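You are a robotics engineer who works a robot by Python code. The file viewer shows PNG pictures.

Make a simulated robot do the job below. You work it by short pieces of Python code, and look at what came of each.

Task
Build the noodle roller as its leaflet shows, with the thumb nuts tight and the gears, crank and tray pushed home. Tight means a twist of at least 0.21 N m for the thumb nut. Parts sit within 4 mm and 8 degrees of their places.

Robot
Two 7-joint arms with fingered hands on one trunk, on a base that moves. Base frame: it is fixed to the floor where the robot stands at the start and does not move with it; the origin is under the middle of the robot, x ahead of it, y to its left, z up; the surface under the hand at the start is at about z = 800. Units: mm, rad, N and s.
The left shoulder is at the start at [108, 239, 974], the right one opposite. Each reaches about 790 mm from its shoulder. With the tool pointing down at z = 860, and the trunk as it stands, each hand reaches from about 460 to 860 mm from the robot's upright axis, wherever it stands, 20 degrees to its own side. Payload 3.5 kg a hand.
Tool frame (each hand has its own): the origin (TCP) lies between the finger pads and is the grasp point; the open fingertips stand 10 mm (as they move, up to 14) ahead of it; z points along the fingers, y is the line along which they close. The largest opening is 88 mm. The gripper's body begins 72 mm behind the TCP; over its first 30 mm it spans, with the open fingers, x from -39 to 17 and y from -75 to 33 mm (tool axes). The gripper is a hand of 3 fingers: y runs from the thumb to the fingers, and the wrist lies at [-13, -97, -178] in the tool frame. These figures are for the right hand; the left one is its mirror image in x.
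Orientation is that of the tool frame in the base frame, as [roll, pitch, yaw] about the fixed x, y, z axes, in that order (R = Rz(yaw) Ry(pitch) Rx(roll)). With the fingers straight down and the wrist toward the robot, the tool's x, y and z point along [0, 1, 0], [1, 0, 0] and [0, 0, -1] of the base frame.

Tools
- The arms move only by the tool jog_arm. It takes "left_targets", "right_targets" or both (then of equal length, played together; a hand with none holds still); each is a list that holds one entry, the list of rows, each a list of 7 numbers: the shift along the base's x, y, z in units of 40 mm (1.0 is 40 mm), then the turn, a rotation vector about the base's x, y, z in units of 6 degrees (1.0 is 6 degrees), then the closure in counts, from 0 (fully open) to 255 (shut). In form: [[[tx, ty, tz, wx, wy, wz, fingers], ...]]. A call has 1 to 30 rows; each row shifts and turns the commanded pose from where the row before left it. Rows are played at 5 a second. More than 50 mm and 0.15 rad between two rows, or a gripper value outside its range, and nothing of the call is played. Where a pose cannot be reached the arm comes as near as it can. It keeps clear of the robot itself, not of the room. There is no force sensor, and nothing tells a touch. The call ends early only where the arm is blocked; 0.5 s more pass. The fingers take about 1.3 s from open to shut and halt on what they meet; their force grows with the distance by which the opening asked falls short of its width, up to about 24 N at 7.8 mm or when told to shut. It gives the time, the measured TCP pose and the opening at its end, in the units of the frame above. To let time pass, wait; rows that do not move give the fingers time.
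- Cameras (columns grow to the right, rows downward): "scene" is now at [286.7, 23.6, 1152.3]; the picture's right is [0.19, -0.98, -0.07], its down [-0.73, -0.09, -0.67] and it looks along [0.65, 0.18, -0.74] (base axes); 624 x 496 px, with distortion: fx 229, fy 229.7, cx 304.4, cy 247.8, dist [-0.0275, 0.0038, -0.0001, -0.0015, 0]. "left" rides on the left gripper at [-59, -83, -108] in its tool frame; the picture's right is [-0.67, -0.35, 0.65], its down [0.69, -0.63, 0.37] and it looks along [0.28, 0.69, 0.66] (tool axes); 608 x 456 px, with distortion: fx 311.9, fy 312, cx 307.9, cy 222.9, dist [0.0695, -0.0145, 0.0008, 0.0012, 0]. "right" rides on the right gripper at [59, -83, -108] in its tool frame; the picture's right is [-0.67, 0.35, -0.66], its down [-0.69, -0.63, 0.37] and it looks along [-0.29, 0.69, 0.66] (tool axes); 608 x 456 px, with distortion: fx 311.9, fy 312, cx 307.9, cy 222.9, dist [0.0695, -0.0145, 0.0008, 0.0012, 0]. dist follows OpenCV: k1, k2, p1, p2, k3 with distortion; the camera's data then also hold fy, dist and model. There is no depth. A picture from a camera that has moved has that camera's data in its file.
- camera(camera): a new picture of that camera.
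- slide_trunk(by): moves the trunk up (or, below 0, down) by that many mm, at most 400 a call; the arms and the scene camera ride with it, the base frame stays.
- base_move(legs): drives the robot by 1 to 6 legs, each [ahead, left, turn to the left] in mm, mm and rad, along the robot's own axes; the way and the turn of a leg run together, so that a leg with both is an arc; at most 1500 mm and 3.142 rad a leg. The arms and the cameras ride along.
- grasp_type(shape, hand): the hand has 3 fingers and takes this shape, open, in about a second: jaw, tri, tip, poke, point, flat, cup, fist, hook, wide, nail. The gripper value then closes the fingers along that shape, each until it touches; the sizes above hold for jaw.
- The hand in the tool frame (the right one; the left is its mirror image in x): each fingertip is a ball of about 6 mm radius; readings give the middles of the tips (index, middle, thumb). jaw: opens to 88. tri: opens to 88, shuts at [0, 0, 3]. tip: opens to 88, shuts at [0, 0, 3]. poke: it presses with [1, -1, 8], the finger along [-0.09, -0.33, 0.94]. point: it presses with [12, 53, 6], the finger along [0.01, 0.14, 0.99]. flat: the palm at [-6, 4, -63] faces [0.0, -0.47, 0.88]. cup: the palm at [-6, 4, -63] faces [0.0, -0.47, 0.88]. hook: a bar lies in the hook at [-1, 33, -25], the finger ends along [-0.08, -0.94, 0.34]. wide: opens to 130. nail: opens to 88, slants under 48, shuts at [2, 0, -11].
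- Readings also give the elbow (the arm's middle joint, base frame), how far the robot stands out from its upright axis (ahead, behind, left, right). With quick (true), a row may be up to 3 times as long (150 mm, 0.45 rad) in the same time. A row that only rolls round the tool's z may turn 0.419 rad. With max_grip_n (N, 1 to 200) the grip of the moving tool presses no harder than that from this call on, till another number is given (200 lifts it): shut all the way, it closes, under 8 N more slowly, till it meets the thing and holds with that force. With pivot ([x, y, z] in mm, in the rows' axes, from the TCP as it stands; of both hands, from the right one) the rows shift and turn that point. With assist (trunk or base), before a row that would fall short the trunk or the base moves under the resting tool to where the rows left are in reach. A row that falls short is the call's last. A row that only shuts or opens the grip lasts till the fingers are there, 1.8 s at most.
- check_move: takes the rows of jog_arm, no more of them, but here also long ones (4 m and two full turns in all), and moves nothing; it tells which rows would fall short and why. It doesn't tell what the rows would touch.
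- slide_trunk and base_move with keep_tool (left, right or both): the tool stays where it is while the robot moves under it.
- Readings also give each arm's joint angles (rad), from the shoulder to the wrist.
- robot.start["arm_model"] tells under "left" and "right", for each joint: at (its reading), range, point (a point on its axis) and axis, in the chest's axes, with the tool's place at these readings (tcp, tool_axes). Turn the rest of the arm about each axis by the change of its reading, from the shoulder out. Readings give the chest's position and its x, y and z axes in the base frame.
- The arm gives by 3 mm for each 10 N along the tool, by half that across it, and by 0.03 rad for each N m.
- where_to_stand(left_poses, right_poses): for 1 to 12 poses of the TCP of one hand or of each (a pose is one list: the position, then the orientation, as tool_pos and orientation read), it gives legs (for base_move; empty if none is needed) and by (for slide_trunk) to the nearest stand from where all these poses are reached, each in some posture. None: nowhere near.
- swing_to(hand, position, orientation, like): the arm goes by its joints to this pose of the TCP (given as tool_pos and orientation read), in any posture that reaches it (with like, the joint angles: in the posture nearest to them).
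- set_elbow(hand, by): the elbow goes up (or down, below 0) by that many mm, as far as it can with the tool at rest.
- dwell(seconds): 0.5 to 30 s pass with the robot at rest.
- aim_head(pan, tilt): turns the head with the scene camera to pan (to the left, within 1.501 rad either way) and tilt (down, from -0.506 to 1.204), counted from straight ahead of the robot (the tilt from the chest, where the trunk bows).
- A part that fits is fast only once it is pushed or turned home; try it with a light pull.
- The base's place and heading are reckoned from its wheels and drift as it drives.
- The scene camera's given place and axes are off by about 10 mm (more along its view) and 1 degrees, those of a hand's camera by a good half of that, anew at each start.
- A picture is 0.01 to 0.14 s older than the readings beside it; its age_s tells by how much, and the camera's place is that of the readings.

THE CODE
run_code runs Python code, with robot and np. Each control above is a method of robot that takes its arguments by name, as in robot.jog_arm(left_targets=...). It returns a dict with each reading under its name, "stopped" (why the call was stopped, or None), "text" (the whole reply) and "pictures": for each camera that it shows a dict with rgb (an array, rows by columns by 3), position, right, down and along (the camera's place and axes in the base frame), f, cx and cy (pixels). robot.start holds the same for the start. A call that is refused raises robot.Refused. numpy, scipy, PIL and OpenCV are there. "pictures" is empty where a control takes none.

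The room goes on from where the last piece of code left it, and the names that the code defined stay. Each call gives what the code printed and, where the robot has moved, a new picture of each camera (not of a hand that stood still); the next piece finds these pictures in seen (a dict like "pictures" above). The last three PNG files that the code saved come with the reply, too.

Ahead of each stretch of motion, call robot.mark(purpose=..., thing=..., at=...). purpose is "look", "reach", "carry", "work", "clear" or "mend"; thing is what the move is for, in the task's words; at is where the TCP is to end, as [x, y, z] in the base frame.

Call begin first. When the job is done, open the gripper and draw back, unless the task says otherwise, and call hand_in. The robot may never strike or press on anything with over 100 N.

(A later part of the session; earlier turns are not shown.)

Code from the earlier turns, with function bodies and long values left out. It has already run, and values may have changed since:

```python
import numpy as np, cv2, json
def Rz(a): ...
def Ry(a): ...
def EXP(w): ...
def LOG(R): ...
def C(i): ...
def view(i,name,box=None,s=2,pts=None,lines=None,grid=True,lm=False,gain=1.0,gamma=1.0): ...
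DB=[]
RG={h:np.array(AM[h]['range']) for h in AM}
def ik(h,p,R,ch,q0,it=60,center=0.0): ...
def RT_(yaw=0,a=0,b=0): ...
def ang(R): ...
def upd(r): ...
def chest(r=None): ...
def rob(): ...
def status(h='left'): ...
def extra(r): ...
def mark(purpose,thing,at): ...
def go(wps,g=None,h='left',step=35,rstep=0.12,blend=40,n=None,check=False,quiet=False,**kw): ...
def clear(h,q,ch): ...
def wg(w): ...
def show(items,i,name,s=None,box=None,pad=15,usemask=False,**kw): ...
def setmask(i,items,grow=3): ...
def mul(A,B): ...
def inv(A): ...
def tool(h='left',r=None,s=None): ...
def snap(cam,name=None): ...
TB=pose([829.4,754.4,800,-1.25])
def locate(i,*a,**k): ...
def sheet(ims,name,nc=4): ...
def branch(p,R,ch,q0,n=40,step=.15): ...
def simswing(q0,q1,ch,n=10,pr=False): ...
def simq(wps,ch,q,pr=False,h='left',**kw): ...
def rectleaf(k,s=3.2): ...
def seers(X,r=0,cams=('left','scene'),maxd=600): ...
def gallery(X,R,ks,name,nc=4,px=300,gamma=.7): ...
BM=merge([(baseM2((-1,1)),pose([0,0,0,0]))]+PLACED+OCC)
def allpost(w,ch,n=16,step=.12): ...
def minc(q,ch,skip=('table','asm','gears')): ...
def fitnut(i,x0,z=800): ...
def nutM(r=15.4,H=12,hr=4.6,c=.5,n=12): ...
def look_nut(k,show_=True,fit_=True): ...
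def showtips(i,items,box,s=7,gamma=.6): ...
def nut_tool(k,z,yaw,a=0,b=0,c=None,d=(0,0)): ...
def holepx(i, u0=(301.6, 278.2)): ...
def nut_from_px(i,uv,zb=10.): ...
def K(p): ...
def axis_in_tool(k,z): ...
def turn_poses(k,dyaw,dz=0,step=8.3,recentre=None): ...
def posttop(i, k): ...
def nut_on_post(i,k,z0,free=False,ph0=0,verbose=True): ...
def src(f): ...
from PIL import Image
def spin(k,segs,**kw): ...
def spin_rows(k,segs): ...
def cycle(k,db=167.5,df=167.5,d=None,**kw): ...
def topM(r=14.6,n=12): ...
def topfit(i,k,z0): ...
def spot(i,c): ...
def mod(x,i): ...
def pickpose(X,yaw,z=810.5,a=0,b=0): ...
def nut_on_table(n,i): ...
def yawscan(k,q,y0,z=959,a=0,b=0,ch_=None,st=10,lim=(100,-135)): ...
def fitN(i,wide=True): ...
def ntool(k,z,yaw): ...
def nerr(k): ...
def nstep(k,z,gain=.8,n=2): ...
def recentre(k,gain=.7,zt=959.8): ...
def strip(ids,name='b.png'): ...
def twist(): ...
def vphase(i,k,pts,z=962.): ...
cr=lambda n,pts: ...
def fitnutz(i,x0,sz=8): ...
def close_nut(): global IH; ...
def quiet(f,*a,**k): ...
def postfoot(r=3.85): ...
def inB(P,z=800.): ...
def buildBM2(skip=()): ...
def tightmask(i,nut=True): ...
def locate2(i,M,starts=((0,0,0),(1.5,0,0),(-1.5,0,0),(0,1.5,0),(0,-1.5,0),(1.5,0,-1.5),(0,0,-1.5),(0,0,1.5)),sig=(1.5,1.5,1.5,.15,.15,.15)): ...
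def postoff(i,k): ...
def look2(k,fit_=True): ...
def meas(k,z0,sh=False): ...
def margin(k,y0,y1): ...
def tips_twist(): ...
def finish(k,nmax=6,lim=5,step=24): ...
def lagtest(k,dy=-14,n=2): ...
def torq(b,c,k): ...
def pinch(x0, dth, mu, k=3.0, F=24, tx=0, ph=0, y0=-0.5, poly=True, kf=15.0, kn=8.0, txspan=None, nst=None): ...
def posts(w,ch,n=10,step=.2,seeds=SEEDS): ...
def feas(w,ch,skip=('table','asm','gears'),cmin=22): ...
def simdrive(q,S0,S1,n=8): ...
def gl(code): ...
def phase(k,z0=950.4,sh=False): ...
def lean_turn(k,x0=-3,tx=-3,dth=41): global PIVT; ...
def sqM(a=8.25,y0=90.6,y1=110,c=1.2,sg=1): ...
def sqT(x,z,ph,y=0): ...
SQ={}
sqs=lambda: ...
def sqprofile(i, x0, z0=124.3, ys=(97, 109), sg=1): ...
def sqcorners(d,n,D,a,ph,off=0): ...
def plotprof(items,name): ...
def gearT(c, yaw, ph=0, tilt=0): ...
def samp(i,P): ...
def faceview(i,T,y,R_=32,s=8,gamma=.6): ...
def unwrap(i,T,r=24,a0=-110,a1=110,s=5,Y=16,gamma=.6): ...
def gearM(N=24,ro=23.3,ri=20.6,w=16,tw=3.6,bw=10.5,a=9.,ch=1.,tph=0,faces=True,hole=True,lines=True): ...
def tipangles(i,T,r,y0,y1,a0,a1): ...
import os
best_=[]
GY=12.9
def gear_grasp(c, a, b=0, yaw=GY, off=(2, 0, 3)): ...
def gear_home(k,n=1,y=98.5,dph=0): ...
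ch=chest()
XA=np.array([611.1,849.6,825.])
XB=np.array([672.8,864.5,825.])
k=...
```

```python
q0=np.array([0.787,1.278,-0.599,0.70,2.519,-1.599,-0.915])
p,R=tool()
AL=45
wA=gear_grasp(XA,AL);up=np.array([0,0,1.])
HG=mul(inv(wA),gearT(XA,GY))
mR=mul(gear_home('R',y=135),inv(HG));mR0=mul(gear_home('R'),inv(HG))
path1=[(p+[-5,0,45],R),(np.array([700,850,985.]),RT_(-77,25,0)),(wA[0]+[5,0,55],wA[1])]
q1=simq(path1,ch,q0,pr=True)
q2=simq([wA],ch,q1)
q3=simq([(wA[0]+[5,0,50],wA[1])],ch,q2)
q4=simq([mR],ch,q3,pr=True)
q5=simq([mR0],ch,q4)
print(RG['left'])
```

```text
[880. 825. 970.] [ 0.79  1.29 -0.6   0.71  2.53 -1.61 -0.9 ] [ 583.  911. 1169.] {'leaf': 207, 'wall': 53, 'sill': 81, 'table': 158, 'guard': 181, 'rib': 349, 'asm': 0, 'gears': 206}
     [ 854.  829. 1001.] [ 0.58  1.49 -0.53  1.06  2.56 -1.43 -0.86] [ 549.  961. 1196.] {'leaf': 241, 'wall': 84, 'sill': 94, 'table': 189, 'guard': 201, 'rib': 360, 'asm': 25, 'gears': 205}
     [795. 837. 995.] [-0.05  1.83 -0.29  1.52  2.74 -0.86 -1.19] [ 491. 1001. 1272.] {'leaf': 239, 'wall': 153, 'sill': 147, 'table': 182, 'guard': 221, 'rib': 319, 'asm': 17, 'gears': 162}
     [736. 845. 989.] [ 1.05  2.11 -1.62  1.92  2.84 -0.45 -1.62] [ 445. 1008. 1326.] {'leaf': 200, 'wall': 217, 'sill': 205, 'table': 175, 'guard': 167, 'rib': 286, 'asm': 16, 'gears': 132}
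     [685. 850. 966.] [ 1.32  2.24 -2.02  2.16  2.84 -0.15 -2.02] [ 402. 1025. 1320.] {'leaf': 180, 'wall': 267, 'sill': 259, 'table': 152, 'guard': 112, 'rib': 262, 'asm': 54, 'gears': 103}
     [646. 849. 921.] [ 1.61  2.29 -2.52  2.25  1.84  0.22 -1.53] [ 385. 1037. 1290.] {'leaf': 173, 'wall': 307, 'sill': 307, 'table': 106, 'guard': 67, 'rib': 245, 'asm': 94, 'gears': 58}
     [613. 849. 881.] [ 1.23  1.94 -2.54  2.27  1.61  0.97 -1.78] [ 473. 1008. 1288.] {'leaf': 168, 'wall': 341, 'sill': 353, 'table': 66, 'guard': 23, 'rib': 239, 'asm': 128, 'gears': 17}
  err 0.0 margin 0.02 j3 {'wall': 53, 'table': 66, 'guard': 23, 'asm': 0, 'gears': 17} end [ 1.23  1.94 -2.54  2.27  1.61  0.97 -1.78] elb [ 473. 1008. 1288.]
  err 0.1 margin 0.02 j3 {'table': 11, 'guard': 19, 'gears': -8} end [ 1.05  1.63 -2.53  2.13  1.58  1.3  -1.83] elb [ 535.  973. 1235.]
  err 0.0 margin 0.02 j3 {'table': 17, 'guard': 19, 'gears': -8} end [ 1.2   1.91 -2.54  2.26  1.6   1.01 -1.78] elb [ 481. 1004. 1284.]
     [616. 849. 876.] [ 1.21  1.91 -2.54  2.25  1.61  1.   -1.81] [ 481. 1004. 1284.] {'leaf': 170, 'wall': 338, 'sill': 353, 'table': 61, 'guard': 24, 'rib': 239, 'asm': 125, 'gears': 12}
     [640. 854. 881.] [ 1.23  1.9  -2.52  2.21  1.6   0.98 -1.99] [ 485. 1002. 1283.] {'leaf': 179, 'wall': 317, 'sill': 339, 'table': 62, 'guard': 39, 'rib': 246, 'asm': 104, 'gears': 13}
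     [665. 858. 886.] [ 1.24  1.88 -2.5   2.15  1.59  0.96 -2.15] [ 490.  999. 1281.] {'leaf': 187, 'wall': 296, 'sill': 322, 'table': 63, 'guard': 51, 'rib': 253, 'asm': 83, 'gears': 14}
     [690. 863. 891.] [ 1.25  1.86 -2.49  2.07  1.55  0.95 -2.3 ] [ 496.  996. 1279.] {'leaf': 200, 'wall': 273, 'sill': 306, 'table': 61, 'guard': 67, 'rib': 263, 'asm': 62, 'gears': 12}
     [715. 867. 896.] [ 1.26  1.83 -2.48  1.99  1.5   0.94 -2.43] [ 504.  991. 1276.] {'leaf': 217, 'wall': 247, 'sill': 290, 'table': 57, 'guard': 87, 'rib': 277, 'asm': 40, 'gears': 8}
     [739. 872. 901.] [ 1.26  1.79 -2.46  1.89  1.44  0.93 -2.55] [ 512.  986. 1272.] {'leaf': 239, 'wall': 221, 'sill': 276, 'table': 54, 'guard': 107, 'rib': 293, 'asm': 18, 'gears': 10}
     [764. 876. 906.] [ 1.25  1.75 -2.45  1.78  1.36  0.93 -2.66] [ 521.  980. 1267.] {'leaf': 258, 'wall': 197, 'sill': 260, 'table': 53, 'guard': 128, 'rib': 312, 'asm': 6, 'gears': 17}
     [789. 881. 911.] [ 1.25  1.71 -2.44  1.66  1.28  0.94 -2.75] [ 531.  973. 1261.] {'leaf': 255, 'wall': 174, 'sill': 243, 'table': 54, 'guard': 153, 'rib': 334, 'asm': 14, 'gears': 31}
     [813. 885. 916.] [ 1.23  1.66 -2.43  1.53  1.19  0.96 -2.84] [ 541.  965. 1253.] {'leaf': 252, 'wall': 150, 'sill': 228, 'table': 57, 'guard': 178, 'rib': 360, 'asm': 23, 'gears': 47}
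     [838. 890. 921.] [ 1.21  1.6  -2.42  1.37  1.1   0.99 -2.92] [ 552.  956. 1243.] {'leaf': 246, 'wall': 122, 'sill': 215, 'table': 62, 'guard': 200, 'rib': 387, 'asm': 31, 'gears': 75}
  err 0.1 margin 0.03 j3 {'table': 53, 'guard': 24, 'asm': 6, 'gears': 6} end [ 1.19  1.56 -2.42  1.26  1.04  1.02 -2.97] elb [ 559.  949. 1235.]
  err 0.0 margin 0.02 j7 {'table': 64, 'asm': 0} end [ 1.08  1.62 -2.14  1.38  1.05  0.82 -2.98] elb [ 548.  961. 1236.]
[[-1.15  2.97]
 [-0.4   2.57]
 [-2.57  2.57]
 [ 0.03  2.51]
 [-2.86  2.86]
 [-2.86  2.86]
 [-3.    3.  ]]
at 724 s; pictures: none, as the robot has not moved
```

```python
hA=(wA[0]+[3,0,42],wA[1])
B_=posts(hA,ch,n=14,step=.2)
B_=[b for b in B_ if b[2]>.2]
B_.sort(key=lambda b:(np.sign(b[0][4]),b[1][2]))
qn=simq([(p+[-5,0,45],R)],ch,q0)
for b in B_[::2]:
    print(b[0].round(2),b[1].round(),round(b[2],2),'dq',np.abs(b[0]-qn).max().round(2),clear('left',b[0],ch)['guard'])
    simq([(hA[0]+[120,45,60],EXP(.5*LOG(mR[1]@hA[1].T))@hA[1]),mR,mR0],ch,b[0])
```

```text
err 0.1 margin 0.31 j5 {'wall': 53, 'asm': 0} end [ 0.83  1.34 -0.6   0.75  2.55 -1.67 -0.82] elb [ 582.  917. 1185.]
[-0.87  1.82 -0.34  2.23 -0.92 -0.9   1.79] [ 455. 1025. 1268.] 0.28 dq 3.48 21
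  err 0.1 margin 0.28 j1 {'table': 54, 'guard': 23, 'asm': 0, 'gears': 5} end [ 0.03  1.55 -0.69  1.37 -2.5  -0.48  0.93] elb [ 489. 1010. 1183.]
[-0.61  1.86 -0.63  2.24 -0.91 -0.95  1.84] [ 466. 1017. 1272.] 0.27 dq 3.46 21
  err 0.1 margin 0.27 j4 {'table': 54, 'guard': 23, 'asm': 0, 'gears': 5} end [ 0.08  1.57 -0.76  1.38 -2.43 -0.49  0.88] elb [ 493. 1008. 1187.]
[-0.34  1.88 -0.92  2.26 -0.91 -0.98  1.86] [ 472. 1014. 1273.] 0.26 dq 3.47 21
  err 0.1 margin 0.26 j4 {'table': 54, 'guard': 23, 'asm': 0, 'gears': 5} end [ 0.16  1.6  -0.89  1.38 -2.3  -0.52  0.81] elb [ 499. 1004. 1195.]
[-0.07  1.89 -1.21  2.27 -0.92 -0.99  1.87] [ 475. 1011. 1274.] 0.25 dq 3.48 21
  err 0.1 margin 0.25 j4 {'table': 54, 'guard': 23, 'asm': 0, 'gears': 5} end [ 0.3   1.63 -1.09  1.39 -2.15 -0.56  0.73] elb [ 508.  998. 1204.]
[ 0.2   1.89 -1.5   2.27 -0.94 -1.01  1.88] [ 478. 1009. 1275.] 0.24 dq 3.49 21
  err 0.1 margin 0.25 j4 {'table': 54, 'guard': 23, 'asm': 0, 'gears': 5} end [ 0.49  1.65 -1.34  1.39 -2.01 -0.62  0.67] elb [ 518.  990. 1214.]
[ 0.48  1.89 -1.79  2.27 -0.95 -1.02  1.88] [ 481. 1008. 1275.] 0.24 dq 3.51 21
  err 0.1 margin 0.25 j4 {'table': 54, 'guard': 23, 'asm': 0, 'gears': 5} end [ 0.7   1.65 -1.63  1.39 -1.88 -0.68  0.63] elb [ 528.  981. 1223.]
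[ 0.75  1.88 -2.09  2.26 -0.97 -1.03  1.89] [ 484. 1005. 1276.] 0.25 dq 3.52 21
  err 0.1 margin 0.26 j4 {'table': 54, 'guard': 23, 'asm': 0, 'gears': 5} end [ 0.93  1.64 -1.93  1.39 -1.76 -0.76  0.6 ] elb [ 539.  970. 1231.]
[-0.15 -0.2   1.13  2.26  1.59 -1.85 -1.46] [253. 760. 911.] 0.2 dq 1.73 7
  err 111.8 margin 0.02 j6 {'leaf': -1, 'table': 52, 'guard': -28, 'asm': -5, 'gears': 5} end [ 0.64  0.32  1.49  1.66  1.85 -2.84 -2.98] elb [521. 764. 978.]
[-0.34 -0.09  0.93  2.26  1.54 -1.59 -1.45] [221. 811. 923.] 0.26 dq 1.53 21
  err 111.8 margin 0.02 j6 {'leaf': -1, 'table': 54, 'guard': -27, 'asm': -5, 'gears': 5} end [ 0.64  0.32  1.49  1.66  1.85 -2.84 -2.98] elb [521. 764. 978.]
[-0.5   0.06  0.75  2.25  1.49 -1.32 -1.44] [198. 867. 946.] 0.26 dq 1.5 21
  err 111.8 margin 0.02 j6 {'leaf': -1, 'table': 54, 'guard': -25, 'asm': -5, 'gears': 5} end [ 0.64  0.32  1.49  1.66  1.85 -2.84 -2.98] elb [521. 764. 978.]
[-0.65  0.25  0.59  2.24  1.44 -1.05 -1.41] [189. 925. 981.] 0.27 dq 1.49 21
  err 111.8 margin 0.02 j6 {'leaf': -1, 'table': 54, 'guard': -25, 'asm': -5, 'gears': 5} end [ 0.64  0.32  1.49  1.66  1.85 -2.84 -2.98] elb [521. 764. 978.]
[-0.76  0.46  0.47  2.24  1.36 -0.77 -1.34] [ 195.  978. 1024.] 0.28 dq 1.59 21
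  err 111.8 margin 0.02 j6 {'leaf': -1, 'table': 54, 'guard': -25, 'asm': -5, 'gears': 5} end [ 0.64  0.32  1.49  1.66  1.85 -2.84 -2.98] elb [521. 764. 978.]
[-0.85  0.67  0.37  2.23  1.23 -0.52 -1.22] [ 215. 1019. 1070.] 0.28 dq 1.68 21
  err 0.0 margin 0.18 j1 {'table': 54, 'guard': 23, 'asm': 0, 'gears': 5} end [-0.04  1.51 -0.55  1.37  0.22  0.45 -2.31] elb [ 481. 1014. 1172.]
[-0.91  0.83  0.3   2.23  1.02 -0.35 -1.01] [ 238. 1043. 1105.] 0.24 dq 1.73 21
  err 0.1 margin 0.23 j1 {'table': 54, 'guard': 23, 'asm': 0, 'gears': 5} end [-0.12  1.44 -0.37  1.36 -0.09  0.43 -2.08] elb [ 469. 1019. 1154.]
[-0.94  0.93  0.26  2.22  0.76 -0.25 -0.75] [ 255. 1054. 1127.] 0.21 dq 1.79 21
  err 0.1 margin 0.21 j1 {'table': 54, 'guard': 23, 'asm': 0, 'gears': 5} end [-0.17  1.37 -0.24  1.36 -0.37  0.44 -1.88] elb [ 460. 1020. 1138.]
at 724 s; pictures: none, as the robot has not moved
```

```python
s_=seers(np.array([300,1080,1000.]),10,cams=('scene',),maxd=2000);print([(a[1],a[2]) for a in s_])
s2=seers(np.array([450,1080,1100.]),10,cams=('scene','left'),maxd=2000);print([(a[1],a[2]) for a in s2])
ks=[a[1] for a in s_]
ims=[view(k,None,None,1.3) for k in (ks[0],ks[len(ks)//2],ks[-1],max(k for k in range(len(DB)) if DB[k]['cam']=='scene'))]
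sheet(ims,'a.png',2)
```

```text
[(103, array([ 54., 393.])), (77, array([114., 173.])), (91, array([158., 149.])), (79, array([171., 133.])), (7, array([ 65., 319.])), (3, array([ 60., 240.])), (4, array([130., 308.]))]
[(8, array([364., 306.])), (103, array([103., 293.])), (77, array([141.,  93.])), (7, array([ 75., 240.])), (91, array([186.,  82.])), (79, array([199.,  65.])), (3, array([ 86., 191.])), (4, array([163., 272.]))]
at 724 s; pictures: a.png
```

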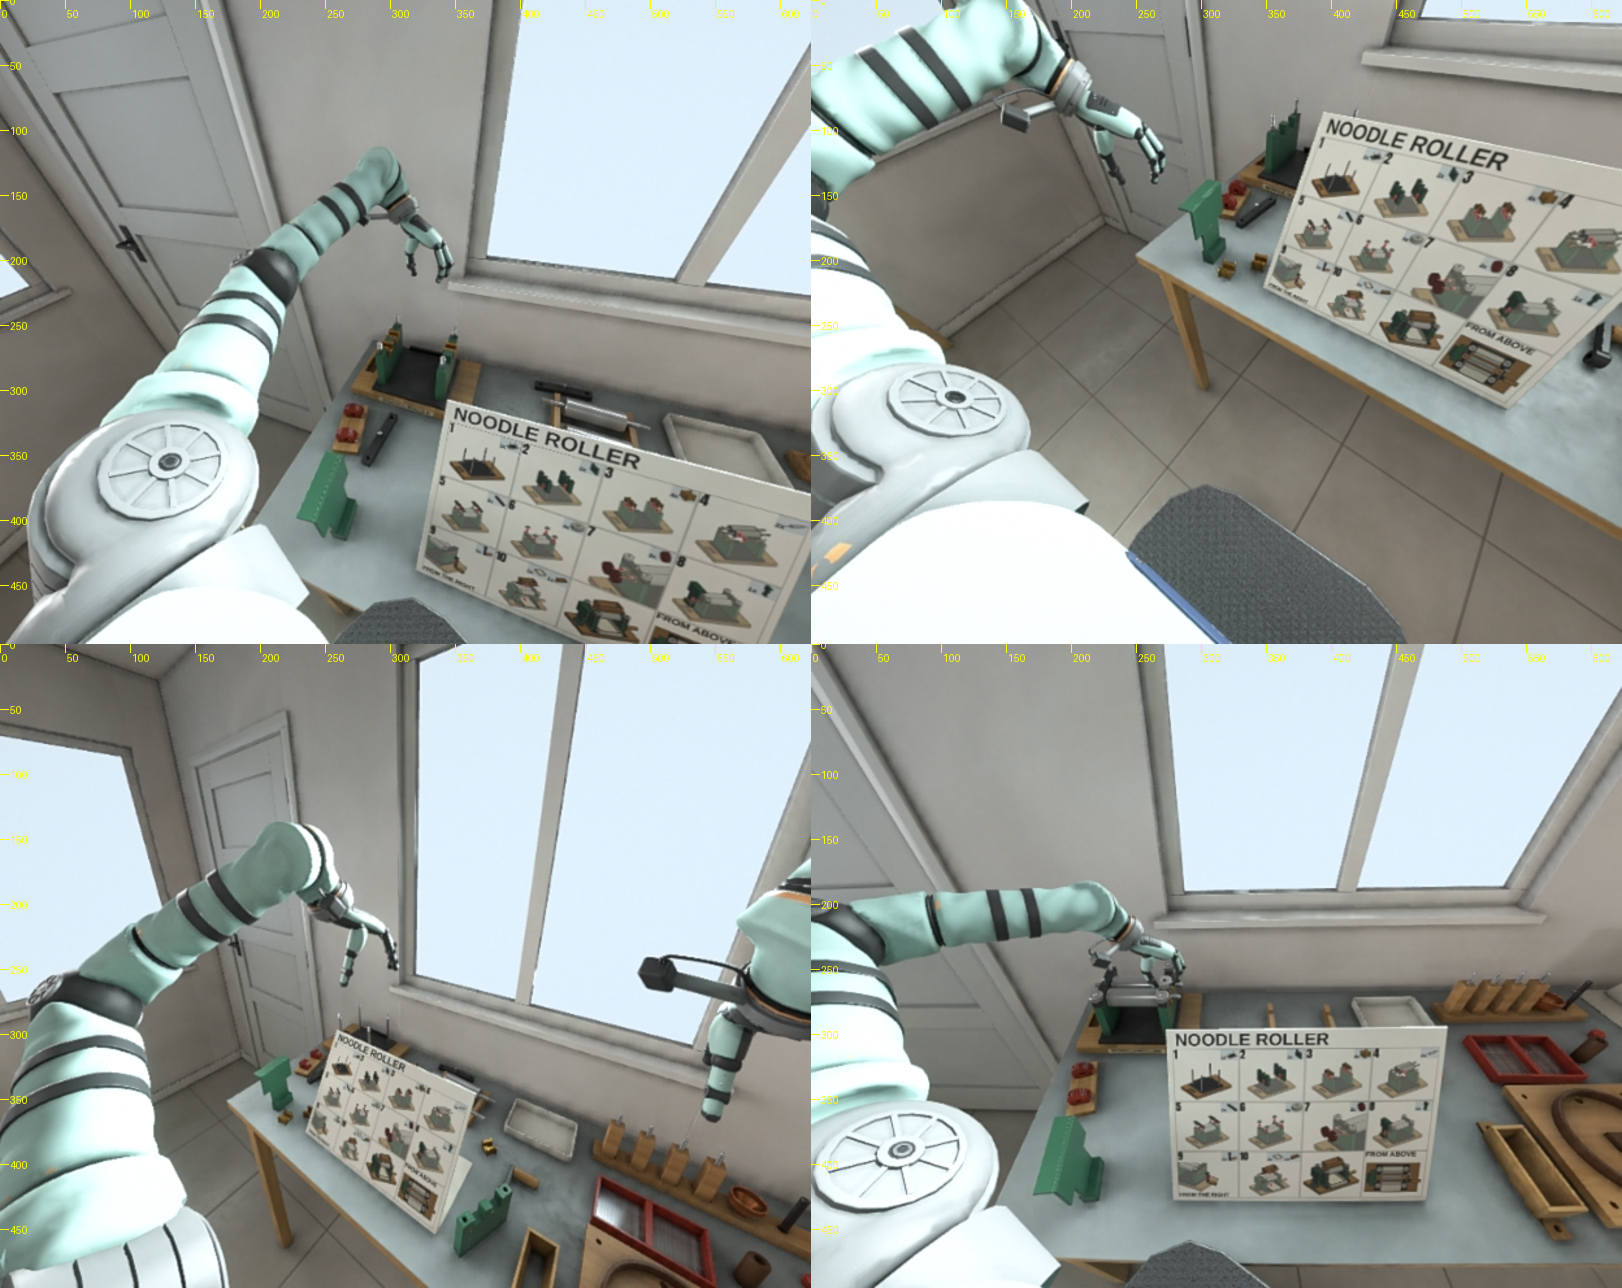

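```python
qt,_=ik('left',hA[0],hA[1],ch,np.array([-0.88,0.75,0.33,2.23,1.13,-0.43,-1.12]));print(qt)
print(simswing(qn,qt,ch,14,True))
# alternative: jog with a via that keeps the elbow low
for via in ([(p+[-5,0,45],R),(np.array([760,860,1000.]),RT_(-77,0,0)),(np.array([660,855,930.]),RT_(-77,10,0)),hA],):
    simq(via,ch,q0,pr=True)
```

```text
[-0.88  0.75  0.33  2.23  1.13 -0.42 -1.13]
   [ 879.  826. 1004.] [-77.   0.  -0.] [ 582.  917. 1185.] {'leaf': 214, 'wall': 54, 'sill': 75, 'table': 192, 'guard': 194, 'rib': 362, 'asm': 27, 'gears': 225}
   [865. 813. 957.] [-79.  -0.   2.] [ 574.  923. 1161.] {'leaf': 212, 'wall': 68, 'sill': 85, 'table': 144, 'guard': 177, 'rib': 348, 'asm': -1, 'gears': 187}
   [847. 804. 914.] [-81.   0.   4.] [ 563.  930. 1137.] {'leaf': 214, 'wall': 84, 'sill': 94, 'table': 101, 'guard': 160, 'rib': 316, 'asm': -10, 'gears': 152}
   [825. 796. 876.] [-83.   1.   4.] [ 548.  939. 1115.] {'leaf': 219, 'wall': 105, 'sill': 122, 'table': 62, 'guard': 147, 'rib': 285, 'asm': -19, 'gears': 121}
   [802. 790. 843.] [-84.   2.   5.] [ 530.  949. 1095.] {'leaf': 226, 'wall': 130, 'sill': 157, 'table': 28, 'guard': 136, 'rib': 257, 'asm': -25, 'gears': 90}
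   [778. 786. 815.] [-85.   4.   5.] [ 508.  959. 1077.] {'leaf': 231, 'wall': 159, 'sill': 186, 'table': 1, 'guard': 125, 'rib': 233, 'asm': -36, 'gears': 55}
   [754. 785. 795.] [-85.   7.   4.] [ 483.  971. 1062.] {'leaf': 228, 'wall': 188, 'sill': 216, 'table': -8, 'guard': 108, 'rib': 213, 'asm': -20, 'gears': 30}
   [731. 785. 781.] [-85.  10.   3.] [ 456.  982. 1051.] {'leaf': 224, 'wall': 216, 'sill': 246, 'table': -10, 'guard': 93, 'rib': 200, 'asm': 3, 'gears': 10}
   [709. 788. 773.] [-84.  13.   2.] [ 426.  993. 1044.] {'leaf': 218, 'wall': 242, 'sill': 277, 'table': -10, 'guard': 78, 'rib': 193, 'asm': 29, 'gears': -13}
   [689. 794. 773.] [-83.  17.   1.] [ 394. 1004. 1040.] {'leaf': 204, 'wall': 266, 'sill': 298, 'table': -10, 'guard': 66, 'rib': 192, 'asm': 54, 'gears': -19}
   [671. 802. 779.] [-82.  22.   1.] [ 361. 1013. 1041.] {'leaf': 192, 'wall': 284, 'sill': 316, 'table': -10, 'guard': 49, 'rib': 197, 'asm': 73, 'gears': -19}
   [654. 812. 792.] [-80.  27.  -0.] [ 327. 1021. 1047.] {'leaf': 181, 'wall': 300, 'sill': 332, 'table': -8, 'guard': 41, 'rib': 205, 'asm': 87, 'gears': -19}
   [639. 824. 812.] [-79.  33.  -0.] [ 293. 1027. 1057.] {'leaf': 174, 'wall': 315, 'sill': 346, 'table': -2, 'guard': 37, 'rib': 215, 'asm': 102, 'gears': -19}
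   [625. 837. 837.] [-78.  39.  -1.] [ 260. 1031. 1071.] {'leaf': 170, 'wall': 329, 'sill': 355, 'table': 23, 'guard': 27, 'rib': 227, 'asm': 116, 'gears': -8}
   [611. 849. 868.] [-77.  45.   0.] [ 227. 1033. 1089.] {'leaf': 169, 'wall': 343, 'sill': 360, 'table': 53, 'guard': 21, 'rib': 239, 'asm': 130, 'gears': 5}
{'leaf': 169, 'wall': 54, 'sill': 75, 'table': -10, 'guard': 21, 'rib': 192, 'asm': -36, 'gears': -19}
     [880. 825. 970.] [ 0.79  1.29 -0.6   0.71  2.52 -1.61 -0.9 ] [ 583.  911. 1169.] {'leaf': 207, 'wall': 53, 'sill': 81, 'table': 158, 'guard': 181, 'rib': 349, 'asm': 0, 'gears': 205}
     [ 855.  832. 1003.] [ 0.67  1.44 -0.56  0.95  2.6  -1.56 -0.81] [ 559.  948. 1192.] {'leaf': 234, 'wall': 77, 'sill': 94, 'table': 191, 'guard': 199, 'rib': 365, 'asm': 26, 'gears': 207}
     [ 799.  849. 1001.] [ 0.28  1.67 -0.44  1.28  2.75 -1.31 -0.92] [ 511.  994. 1232.] {'leaf': 259, 'wall': 134, 'sill': 146, 'table': 189, 'guard': 213, 'rib': 336, 'asm': 24, 'gears': 170}
     [746. 858. 988.] [-0.63  1.8   0.26  1.51  2.84 -1.04 -1.12] [ 471. 1014. 1272.] {'leaf': 229, 'wall': 189, 'sill': 197, 'table': 176, 'guard': 216, 'rib': 308, 'asm': 10, 'gears': 134}
     [697. 857. 956.] [-0.89  1.59  0.54  1.77  2.49 -0.88 -1.05] [ 421. 1045. 1244.] {'leaf': 205, 'wall': 244, 'sill': 244, 'table': 144, 'guard': 157, 'rib': 277, 'asm': 38, 'gears': 95}
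     [658. 854. 925.] [-1.02  1.46  0.56  1.98  2.19 -0.62 -1.08] [ 381. 1060. 1233.] {'leaf': 190, 'wall': 293, 'sill': 288, 'table': 112, 'guard': 106, 'rib': 257, 'asm': 79, 'gears': 63}
     [637. 852. 901.] [-1.13  1.42  0.46  2.13  1.63 -0.22 -0.96] [ 361. 1064. 1237.] {'leaf': 181, 'wall': 316, 'sill': 318, 'table': 87, 'guard': 73, 'rib': 246, 'asm': 103, 'gears': 38}
     [618. 850. 877.] [-0.95  1.02  0.31  2.22  0.97 -0.31 -0.76] [ 277. 1062. 1146.] {'leaf': 172, 'wall': 335, 'sill': 348, 'table': 62, 'guard': 32, 'rib': 240, 'asm': 122, 'gears': 13}
  err 0.0 margin 0.02 j1 {'wall': 53, 'table': 53, 'guard': 21, 'asm': 0, 'gears': 5} end [-0.93  0.9   0.27  2.22  0.85 -0.28 -0.84] elb [ 250. 1051. 1121.]
at 724 s; pictures: none, as the robot has not moved
```

```python
pl=p+[-5,0,45]
br=branch(pl,R,ch,qn,30,.1)
for b in br[::3]: print(b[0].round(2),b[1].round(),round(b[2],2),b[3])
for z in (1150,1120,1090):
    b=min([b for b in br if b[2]>.1 and b[0][0]<1.0],key=lambda b:abs(b[1][2]-z));print('z',z,b[0],b[1].round())
    simq([(np.array([750,860,1000.]),RT_(-77,10,0)),(np.array([660,855,935.]),RT_(-77,33,0)),hA],ch,b[0],pr=(z==1120))
```

```text
[ 0.83  1.34 -0.6   0.75  2.55 -1.67 -0.82] [ 582.  917. 1185.] 0.31 27
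[ 0.77  1.28 -0.38  0.74  2.41 -1.76 -0.76] [ 583.  913. 1170.] 0.45 27
[ 0.75  1.21 -0.16  0.74  2.26 -1.86 -0.69] [ 584.  906. 1155.] 0.6 27
[ 0.74  1.13  0.06  0.74  2.12 -1.98 -0.63] [ 586.  895. 1141.] 0.71 27
[ 0.76  1.05  0.26  0.74  1.97 -2.1  -0.58] [ 590.  882. 1129.] 0.71 27
[ 0.79  0.97  0.46  0.75  1.82 -2.23 -0.54] [ 595.  865. 1120.] 0.63 27
[ 0.85  0.89  0.66  0.75  1.66 -2.36 -0.52] [ 600.  846. 1116.] 0.5 27
[ 0.91  0.83  0.86  0.75  1.49 -2.47 -0.52] [ 607.  827. 1117.] 0.39 27
[ 0.99  0.78  1.05  0.76  1.29 -2.55 -0.55] [ 613.  809. 1122.] 0.32 27
[ 1.07  0.74  1.22  0.76  1.07 -2.58 -0.62] [ 618.  793. 1131.] 0.29 27
[ 0.83  1.34 -0.6   0.75  2.55 -1.67 -0.82] [ 582.  917. 1185.] 0.31 27
[ 0.9   1.39 -0.83  0.75  2.69 -1.59 -0.89] [ 583.  918. 1199.] 0.17 27
[ 1.    1.42 -1.06  0.76  2.82 -1.53 -0.96] [ 584.  917. 1213.] 0.04 27
z 1150 [ 0.74  1.18 -0.09  0.74  2.22 -1.9  -0.67] [ 585.  903. 1150.]
  err 0.1 margin 0.26 j4 {'wall': 62, 'table': 53, 'guard': 21, 'asm': 15, 'gears': 5} end [-0.64  0.25  0.6   2.24  1.44 -1.05 -1.41] elb [189. 924. 980.]
z 1120 [ 0.96  0.79  0.99  0.76  1.36 -2.53 -0.53] [ 611.  814. 1120.]
     [ 872.  827. 1004.] [ 0.94  0.75  1.02  0.85  1.42 -2.63 -0.46] [ 608.  809. 1108.] {'leaf': 117, 'wall': 62, 'sill': 81, 'table': 192, 'guard': 128, 'rib': 251, 'asm': 27, 'gears': 200}
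     [ 814.  843. 1002.] [ 0.58  0.72  0.87  1.33  2.07 -2.83 -0.04] [ 555.  852. 1037.] {'leaf': 149, 'wall': 125, 'sill': 132, 'table': 177, 'guard': 46, 'rib': 271, 'asm': 31, 'gears': 132}
     [758. 856. 996.] [ 0.34  0.66  0.91  1.67  2.22 -2.78  0.01] [500. 883. 996.] {'leaf': 181, 'wall': 189, 'sill': 188, 'table': 136, 'guard': 22, 'rib': 312, 'asm': 18, 'gears': 115}
     [707. 858. 969.] [ 0.24  0.4   1.07  1.99  2.17 -2.83 -0.12] [446. 845. 945.] {'leaf': 157, 'wall': 245, 'sill': 239, 'table': 85, 'guard': -27, 'rib': 280, 'asm': 32, 'gears': 107}
     [661. 855. 932.] [ 0.29  0.05  1.32  2.22  2.02 -2.84 -0.52] [403. 759. 915.] {'leaf': 90, 'wall': 292, 'sill': 291, 'table': 55, 'guard': -46, 'rib': 255, 'asm': 78, 'gears': 69}
     [624. 850. 886.] [ 0.5  -0.19  1.73  2.28  1.92 -2.84 -1.06] [399. 669. 929.] {'leaf': 44, 'wall': 329, 'sill': 340, 'table': 69, 'guard': -21, 'rib': 241, 'asm': 116, 'gears': 22}
  err 0.1 margin 0.02 j6 {'leaf': 40, 'wall': 62, 'table': 53, 'guard': -58, 'asm': 15, 'gears': 5} end [ 0.59 -0.24  1.91  2.27  1.91 -2.84 -1.26] elb [404. 646. 938.]
z 1090 [ 0.87  0.87  0.73  0.75  1.6  -2.4  -0.52] [ 602.  840. 1116.]
  err 0.0 margin 0.14 j2 {'leaf': 55, 'wall': 62, 'table': 52, 'guard': -46, 'asm': 15, 'gears': 5} end [ 0.5  -0.26  1.81  2.27  1.82 -2.66 -1.34] elb [382. 655. 929.]
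at 724 s; pictures: none, as the robot has not moved
```

```python
for dz in (32,):
  for v1,a1,y1,a2 in ((860,10,-77,33),(860,0,-77,20),(880,0,-77,20),(880,10,-77,33),(900,10,-77,33),(860,5,-65,25),(860,5,-90,25),(880,5,-90,25),(900,0,-90,20),(900,0,-77,20)):
    print(v1,a1,y1,a2,end=' ')
    simq([(p+[0,0,dz],R),(np.array([750,v1,992.]),RT_(y1,a1,0)),(np.array([660,(v1+850)/2,925.]),RT_((y1-77)/2,a2,0)),hA],ch,q0)
```

```text
860 10 -77 33   err 0.1 margin 0.02 j1 {'wall': 51, 'table': 53, 'guard': 21, 'asm': 0, 'gears': 5} end [-0.93  0.91  0.26  2.22  0.83 -0.27 -0.82] elb [ 251. 1052. 1122.]
860 0 -77 20   err 0.1 margin 0.02 j5 {'wall': 51, 'table': 53, 'guard': 21, 'asm': 0, 'gears': 5} end [-0.93  0.9   0.27  2.22  0.85 -0.28 -0.83] elb [ 250. 1051. 1121.]
880 0 -77 20   err 0.1 margin 0.02 j1 {'wall': 51, 'table': 53, 'guard': 21, 'asm': 0, 'gears': 5} end [-0.93  0.9   0.27  2.22  0.86 -0.28 -0.84] elb [ 250. 1051. 1120.]
880 10 -77 33   err 0.1 margin 0.02 j1 {'wall': 51, 'table': 53, 'guard': 21, 'asm': 0, 'gears': 5} end [-0.92  0.88  0.27  2.22  0.9  -0.29 -0.89] elb [ 247. 1049. 1117.]
900 10 -77 33   err 0.1 margin 0.02 j1 {'wall': 51, 'table': 53, 'guard': 21, 'asm': 0, 'gears': 5} end [-0.92  0.88  0.28  2.22  0.92 -0.3  -0.9 ] elb [ 246. 1049. 1116.]
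860 5 -65 25   err 0.1 margin 0.02 j1 {'wall': 51, 'table': 53, 'guard': 21, 'asm': 0, 'gears': 5} end [-0.94  0.93  0.25  2.22  0.74 -0.25 -0.72] elb [ 256. 1054. 1128.]
860 5 -90 25   err 0.1 margin 0.02 j5 {'wall': 51, 'table': 53, 'guard': 21, 'asm': 0, 'gears': 5} end [-0.92  0.87  0.28  2.22  0.93 -0.31 -0.92] elb [ 245. 1048. 1114.]
880 5 -90 25   err 0.1 margin 0.02 j1 {'wall': 51, 'table': 53, 'guard': 21, 'asm': 0, 'gears': 5} end [-0.92  0.86  0.28  2.22  0.96 -0.32 -0.95] elb [ 243. 1046. 1111.]
900 0 -90 20   err 0.1 margin 0.02 j5 {'wall': 51, 'table': 53, 'guard': 21, 'asm': 0, 'gears': 5} end [-0.92  0.86  0.28  2.22  0.94 -0.31 -0.93] elb [ 244. 1047. 1113.]
900 0 -77 20   err 0.1 margin 0.02 j1 {'wall': 51, 'table': 53, 'guard': 21, 'asm': 0, 'gears': 5} end [-0.92  0.88  0.28  2.22  0.9  -0.29 -0.89] elb [ 247. 1049. 1117.]
at 724 s; pictures: none, as the robot has not moved
```

```python
mark('clear','thumb nut',p+[0,0,38])
r=go([(p+[0,0,38],R)],g=wg(50));status()
mark('reach','gear',wA[0])
r=upd(robot.set_elbow(hand='left',by=-22));status();extra(r)
print([k for k in r.keys()])
```

```text
left tcp [885.24 824.47 995.8 ] ang [-76.99   0.11  -0.15] w 48.8 q [0.817, 1.333, -0.588, 0.75, 2.538, -1.655, -0.831] elb [ 583.  918. 1182.] rob [167.49 575.13 -30.31] tr [-287.0, 167.0] t 724.5  
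left tcp [885.24 824.47 995.8 ] ang [-76.99   0.11  -0.15] w 48.8 q [0.817, 1.333, -0.588, 0.75, 2.538, -1.655, -0.831] elb [ 583.  918. 1182.] rob [167.49 575.13 -30.31] tr [-287.0, 167.0] t 724.5  
left tcp [885.63 824.39 995.7 ] ang [-76.99   0.11  -0.21] w 48.8 q [0.763, 1.251, -0.339, 0.73, 2.368, -1.754, -0.768] elb [ 584.  912. 1166.] rob [167.49 575.13 -30.31] tr [-287.0, 167.0] t 725.4  
['stopped', 'text', 'time_s', 'left_tool_pos', 'left_orientation', 'left_width', 'left_shape', 'left_fingertips', 'left_joint angles', 'left_elbow', 'right_tool_pos', 'right_orientation', 'right_width', 'right_shape', 'right_fingertips', 'right_joint angles', 'right_elbow', 'trunk travel left (down, up)', 'robot x, y, heading', 'stands out', 'chest position', 'chest axes', 'head pan, tilt', 'pictures']
at 725 s; pictures: scene, left
```

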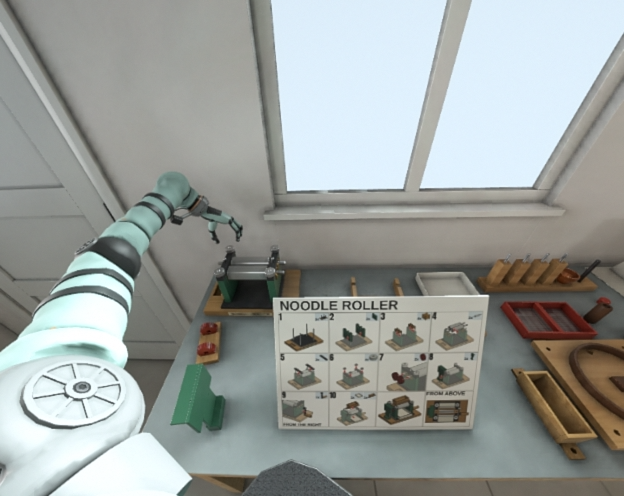

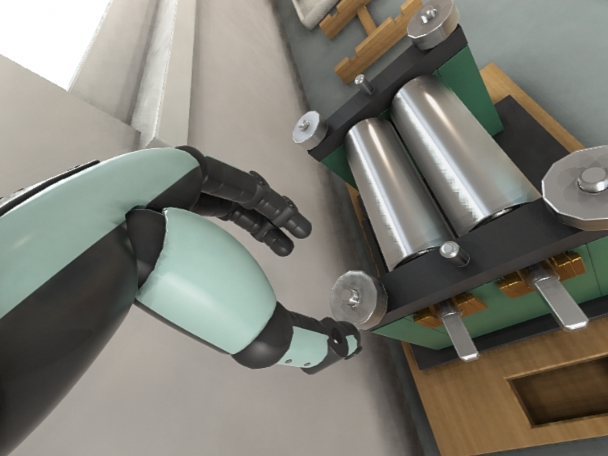

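```python
iS=snap('left');locate(iS,BM);status()
qa=np.array(r['left_joint angles']);ch=chest()
pathA=[(np.array([760,858,995.]),RT_(-77,8,0)),(np.array([665,855,935.]),RT_(-77,33,0)),(hA[0]+[4,0,6],hA[1])]
qq=simq(pathA,ch,qa,pr=True)
simq([wA,(wA[0]+[3,0,45],wA[1]),(hA[0]+[120,45,60],EXP(.5*LOG(mR[1]@hA[1].T))@hA[1]),mR,mR0],ch,qq)
show([(BM,TB)]+sqs(),iS,'a.png',s=2.5,box=[300,150,608,420])
```

```text
fit [ 0.44  1.92 -0.24  0.06  0.04  0.  ] n [1049] med 0.30 sd [0.12 0.09 0.09 0.02 0.03 0.03]
left tcp [884.39 826.24 996.7 ] ang [-77.05   0.04  -0.2 ] w 48.8 q [0.763, 1.251, -0.339, 0.73, 2.368, -1.754, -0.768] elb [ 584.  912. 1166.] rob [167.49 575.13 -30.31] tr [-287.0, 167.0] t 725.4  
     [873. 827. 999.] [ 0.7   1.28 -0.32  0.81  2.38 -1.72 -0.76] [ 574.  923. 1166.] {'leaf': 215, 'wall': 60, 'sill': 80, 'table': 187, 'guard': 182, 'rib': 360, 'asm': 23, 'gears': 218}
     [818. 842. 997.] [ 0.21  1.47 -0.11  1.26  2.43 -1.42 -0.78] [ 513.  992. 1181.] {'leaf': 261, 'wall': 120, 'sill': 129, 'table': 185, 'guard': 199, 'rib': 342, 'asm': 27, 'gears': 177}
     [763. 855. 991.] [-0.37  1.53  0.29  1.58  2.38 -1.14 -0.87] [ 455. 1033. 1206.] {'leaf': 232, 'wall': 181, 'sill': 182, 'table': 178, 'guard': 212, 'rib': 313, 'asm': 12, 'gears': 143}
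     [713. 857. 966.] [-0.7   1.33  0.55  1.9   2.01 -0.9  -0.87] [ 385. 1058. 1182.] {'leaf': 202, 'wall': 239, 'sill': 233, 'table': 152, 'guard': 145, 'rib': 282, 'asm': 25, 'gears': 105}
     [667. 854. 932.] [-0.82  1.08  0.53  2.15  1.57 -0.7  -0.88] [ 314. 1062. 1144.] {'leaf': 184, 'wall': 286, 'sill': 285, 'table': 118, 'guard': 85, 'rib': 256, 'asm': 72, 'gears': 69}
     [628. 850. 890.] [-0.84  0.81  0.4   2.23  1.25 -0.56 -1.04] [ 247. 1040. 1095.] {'leaf': 173, 'wall': 325, 'sill': 335, 'table': 76, 'guard': 40, 'rib': 242, 'asm': 112, 'gears': 27}
  err 0.0 margin 0.29 j4 {'wall': 60, 'table': 59, 'guard': 24, 'asm': 7, 'gears': 10} end [-0.86  0.72  0.35  2.22  1.18 -0.48 -1.16] elb [ 225. 1029. 1083.]
  err 0.0 margin 0.23 j1 {'table': 23, 'guard': 20, 'asm': 0, 'gears': -8} end [-0.06  1.48 -0.51  1.36  0.12  0.44 -2.25] elb [ 478. 1016. 1167.]
at 725 s; pictures: a.png
```

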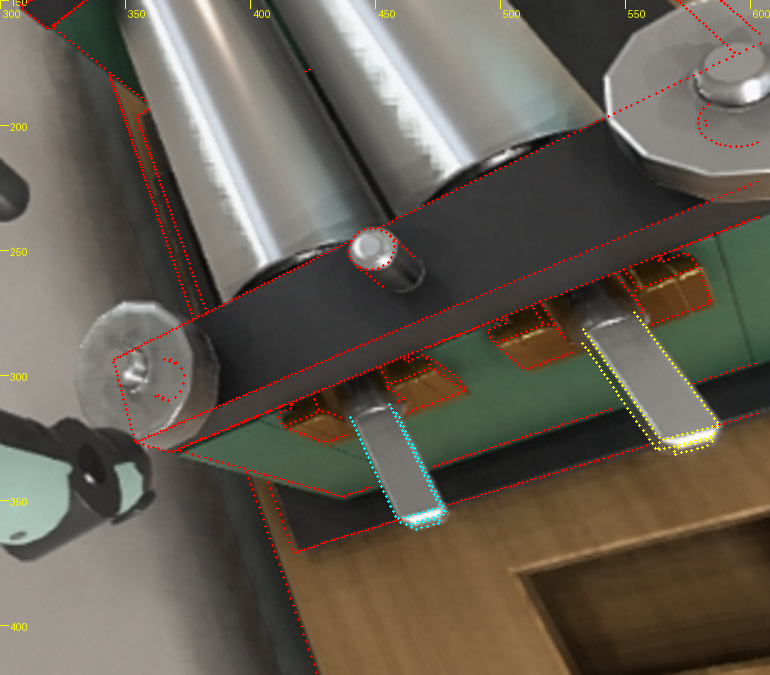

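```python
pathA=[(np.array([760,862,1005.]),RT_(-77,8,0)),(np.array([665,855,938.]),RT_(-77,33,0)),(hA[0]+[4,0,6],hA[1])]
simq(pathA,ch,qa)
r=go(pathA,g=wg(66))
iA=snap('left');status()
show([(gearM(),gearT(XA,GY)),(gearM(),gearT(XB,GY))],iA,'a.png',s=4)
```

```text
err 0.0 margin 0.28 j4 {'wall': 60, 'table': 59, 'guard': 24, 'asm': 14, 'gears': 10} end [-0.85  0.71  0.35  2.22  1.19 -0.5  -1.17] elb [ 223. 1026. 1079.]
left tcp [612.79 847.65 875.6 ] ang [-77.16  44.92   0.09] w 65.2 q [-0.855, 0.689, 0.368, 2.241, 1.199, -0.52, -1.173] elb [ 220. 1027. 1080.] rob [167.49 575.13 -30.31] tr [-287.0, 167.0] t 728.7  
left tcp [614.21 848.35 875.85] ang [-77.25  44.89   0.18] w 65.2 q [-0.855, 0.689, 0.368, 2.241, 1.199, -0.52, -1.173] elb [ 220. 1027. 1080.] rob [167.49 575.13 -30.31] tr [-287.0, 167.0] t 728.7
at 729 s; pictures: scene, left, a.png
```

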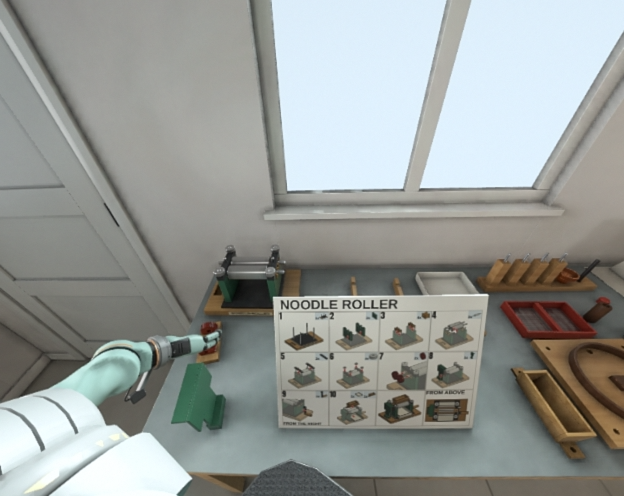

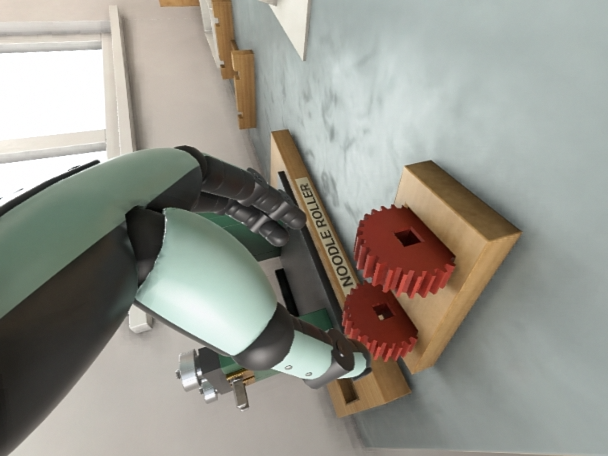

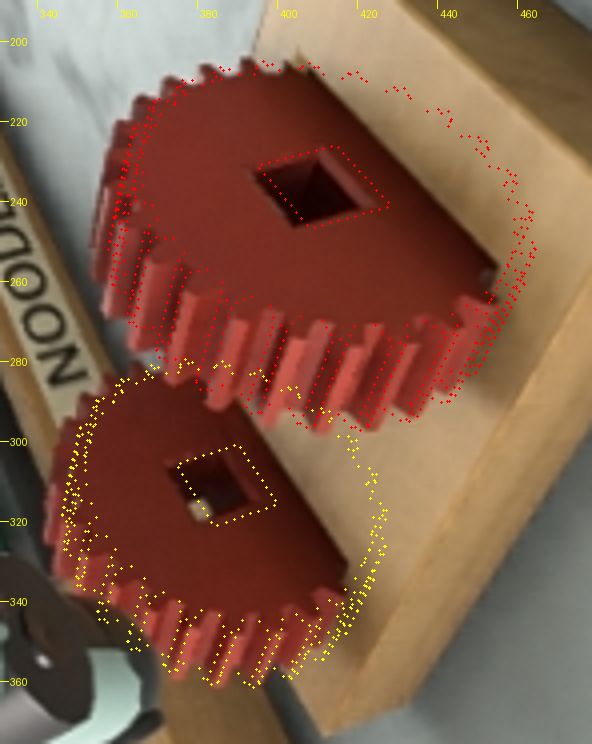

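```python
setmask(iA) if False else None
locate(iA,BM);status()
show([(BM,TB)],iA,'b.png',s=2,box=[150,100,540,440])
view(iA,'a.png',[335,195,470,370],8,gamma=.6)
sheet([faceview(iA,gearT(XA,GY),-8),faceview(iA,gearT(XB,GY),-8),faceview(95,gearT(XA,GY),-8),faceview(87,gearT(XA,GY),8)],'c.png',2)
```

```text
fit [ 1.74  0.37 -0.9  -0.04  0.07  0.01] n [260] med 0.36 sd [0.27 0.29 0.28 0.04 0.05 0.04]
left tcp [613.57 849.84 874.42] ang [-77.26  44.87   0.26] w 65.2 q [-0.855, 0.689, 0.368, 2.241, 1.199, -0.52, -1.173] elb [ 220. 1027. 1080.] rob [167.49 575.13 -30.31] tr [-287.0, 167.0] t 728.7
at 729 s; pictures: b.png, a.png, c.png
```

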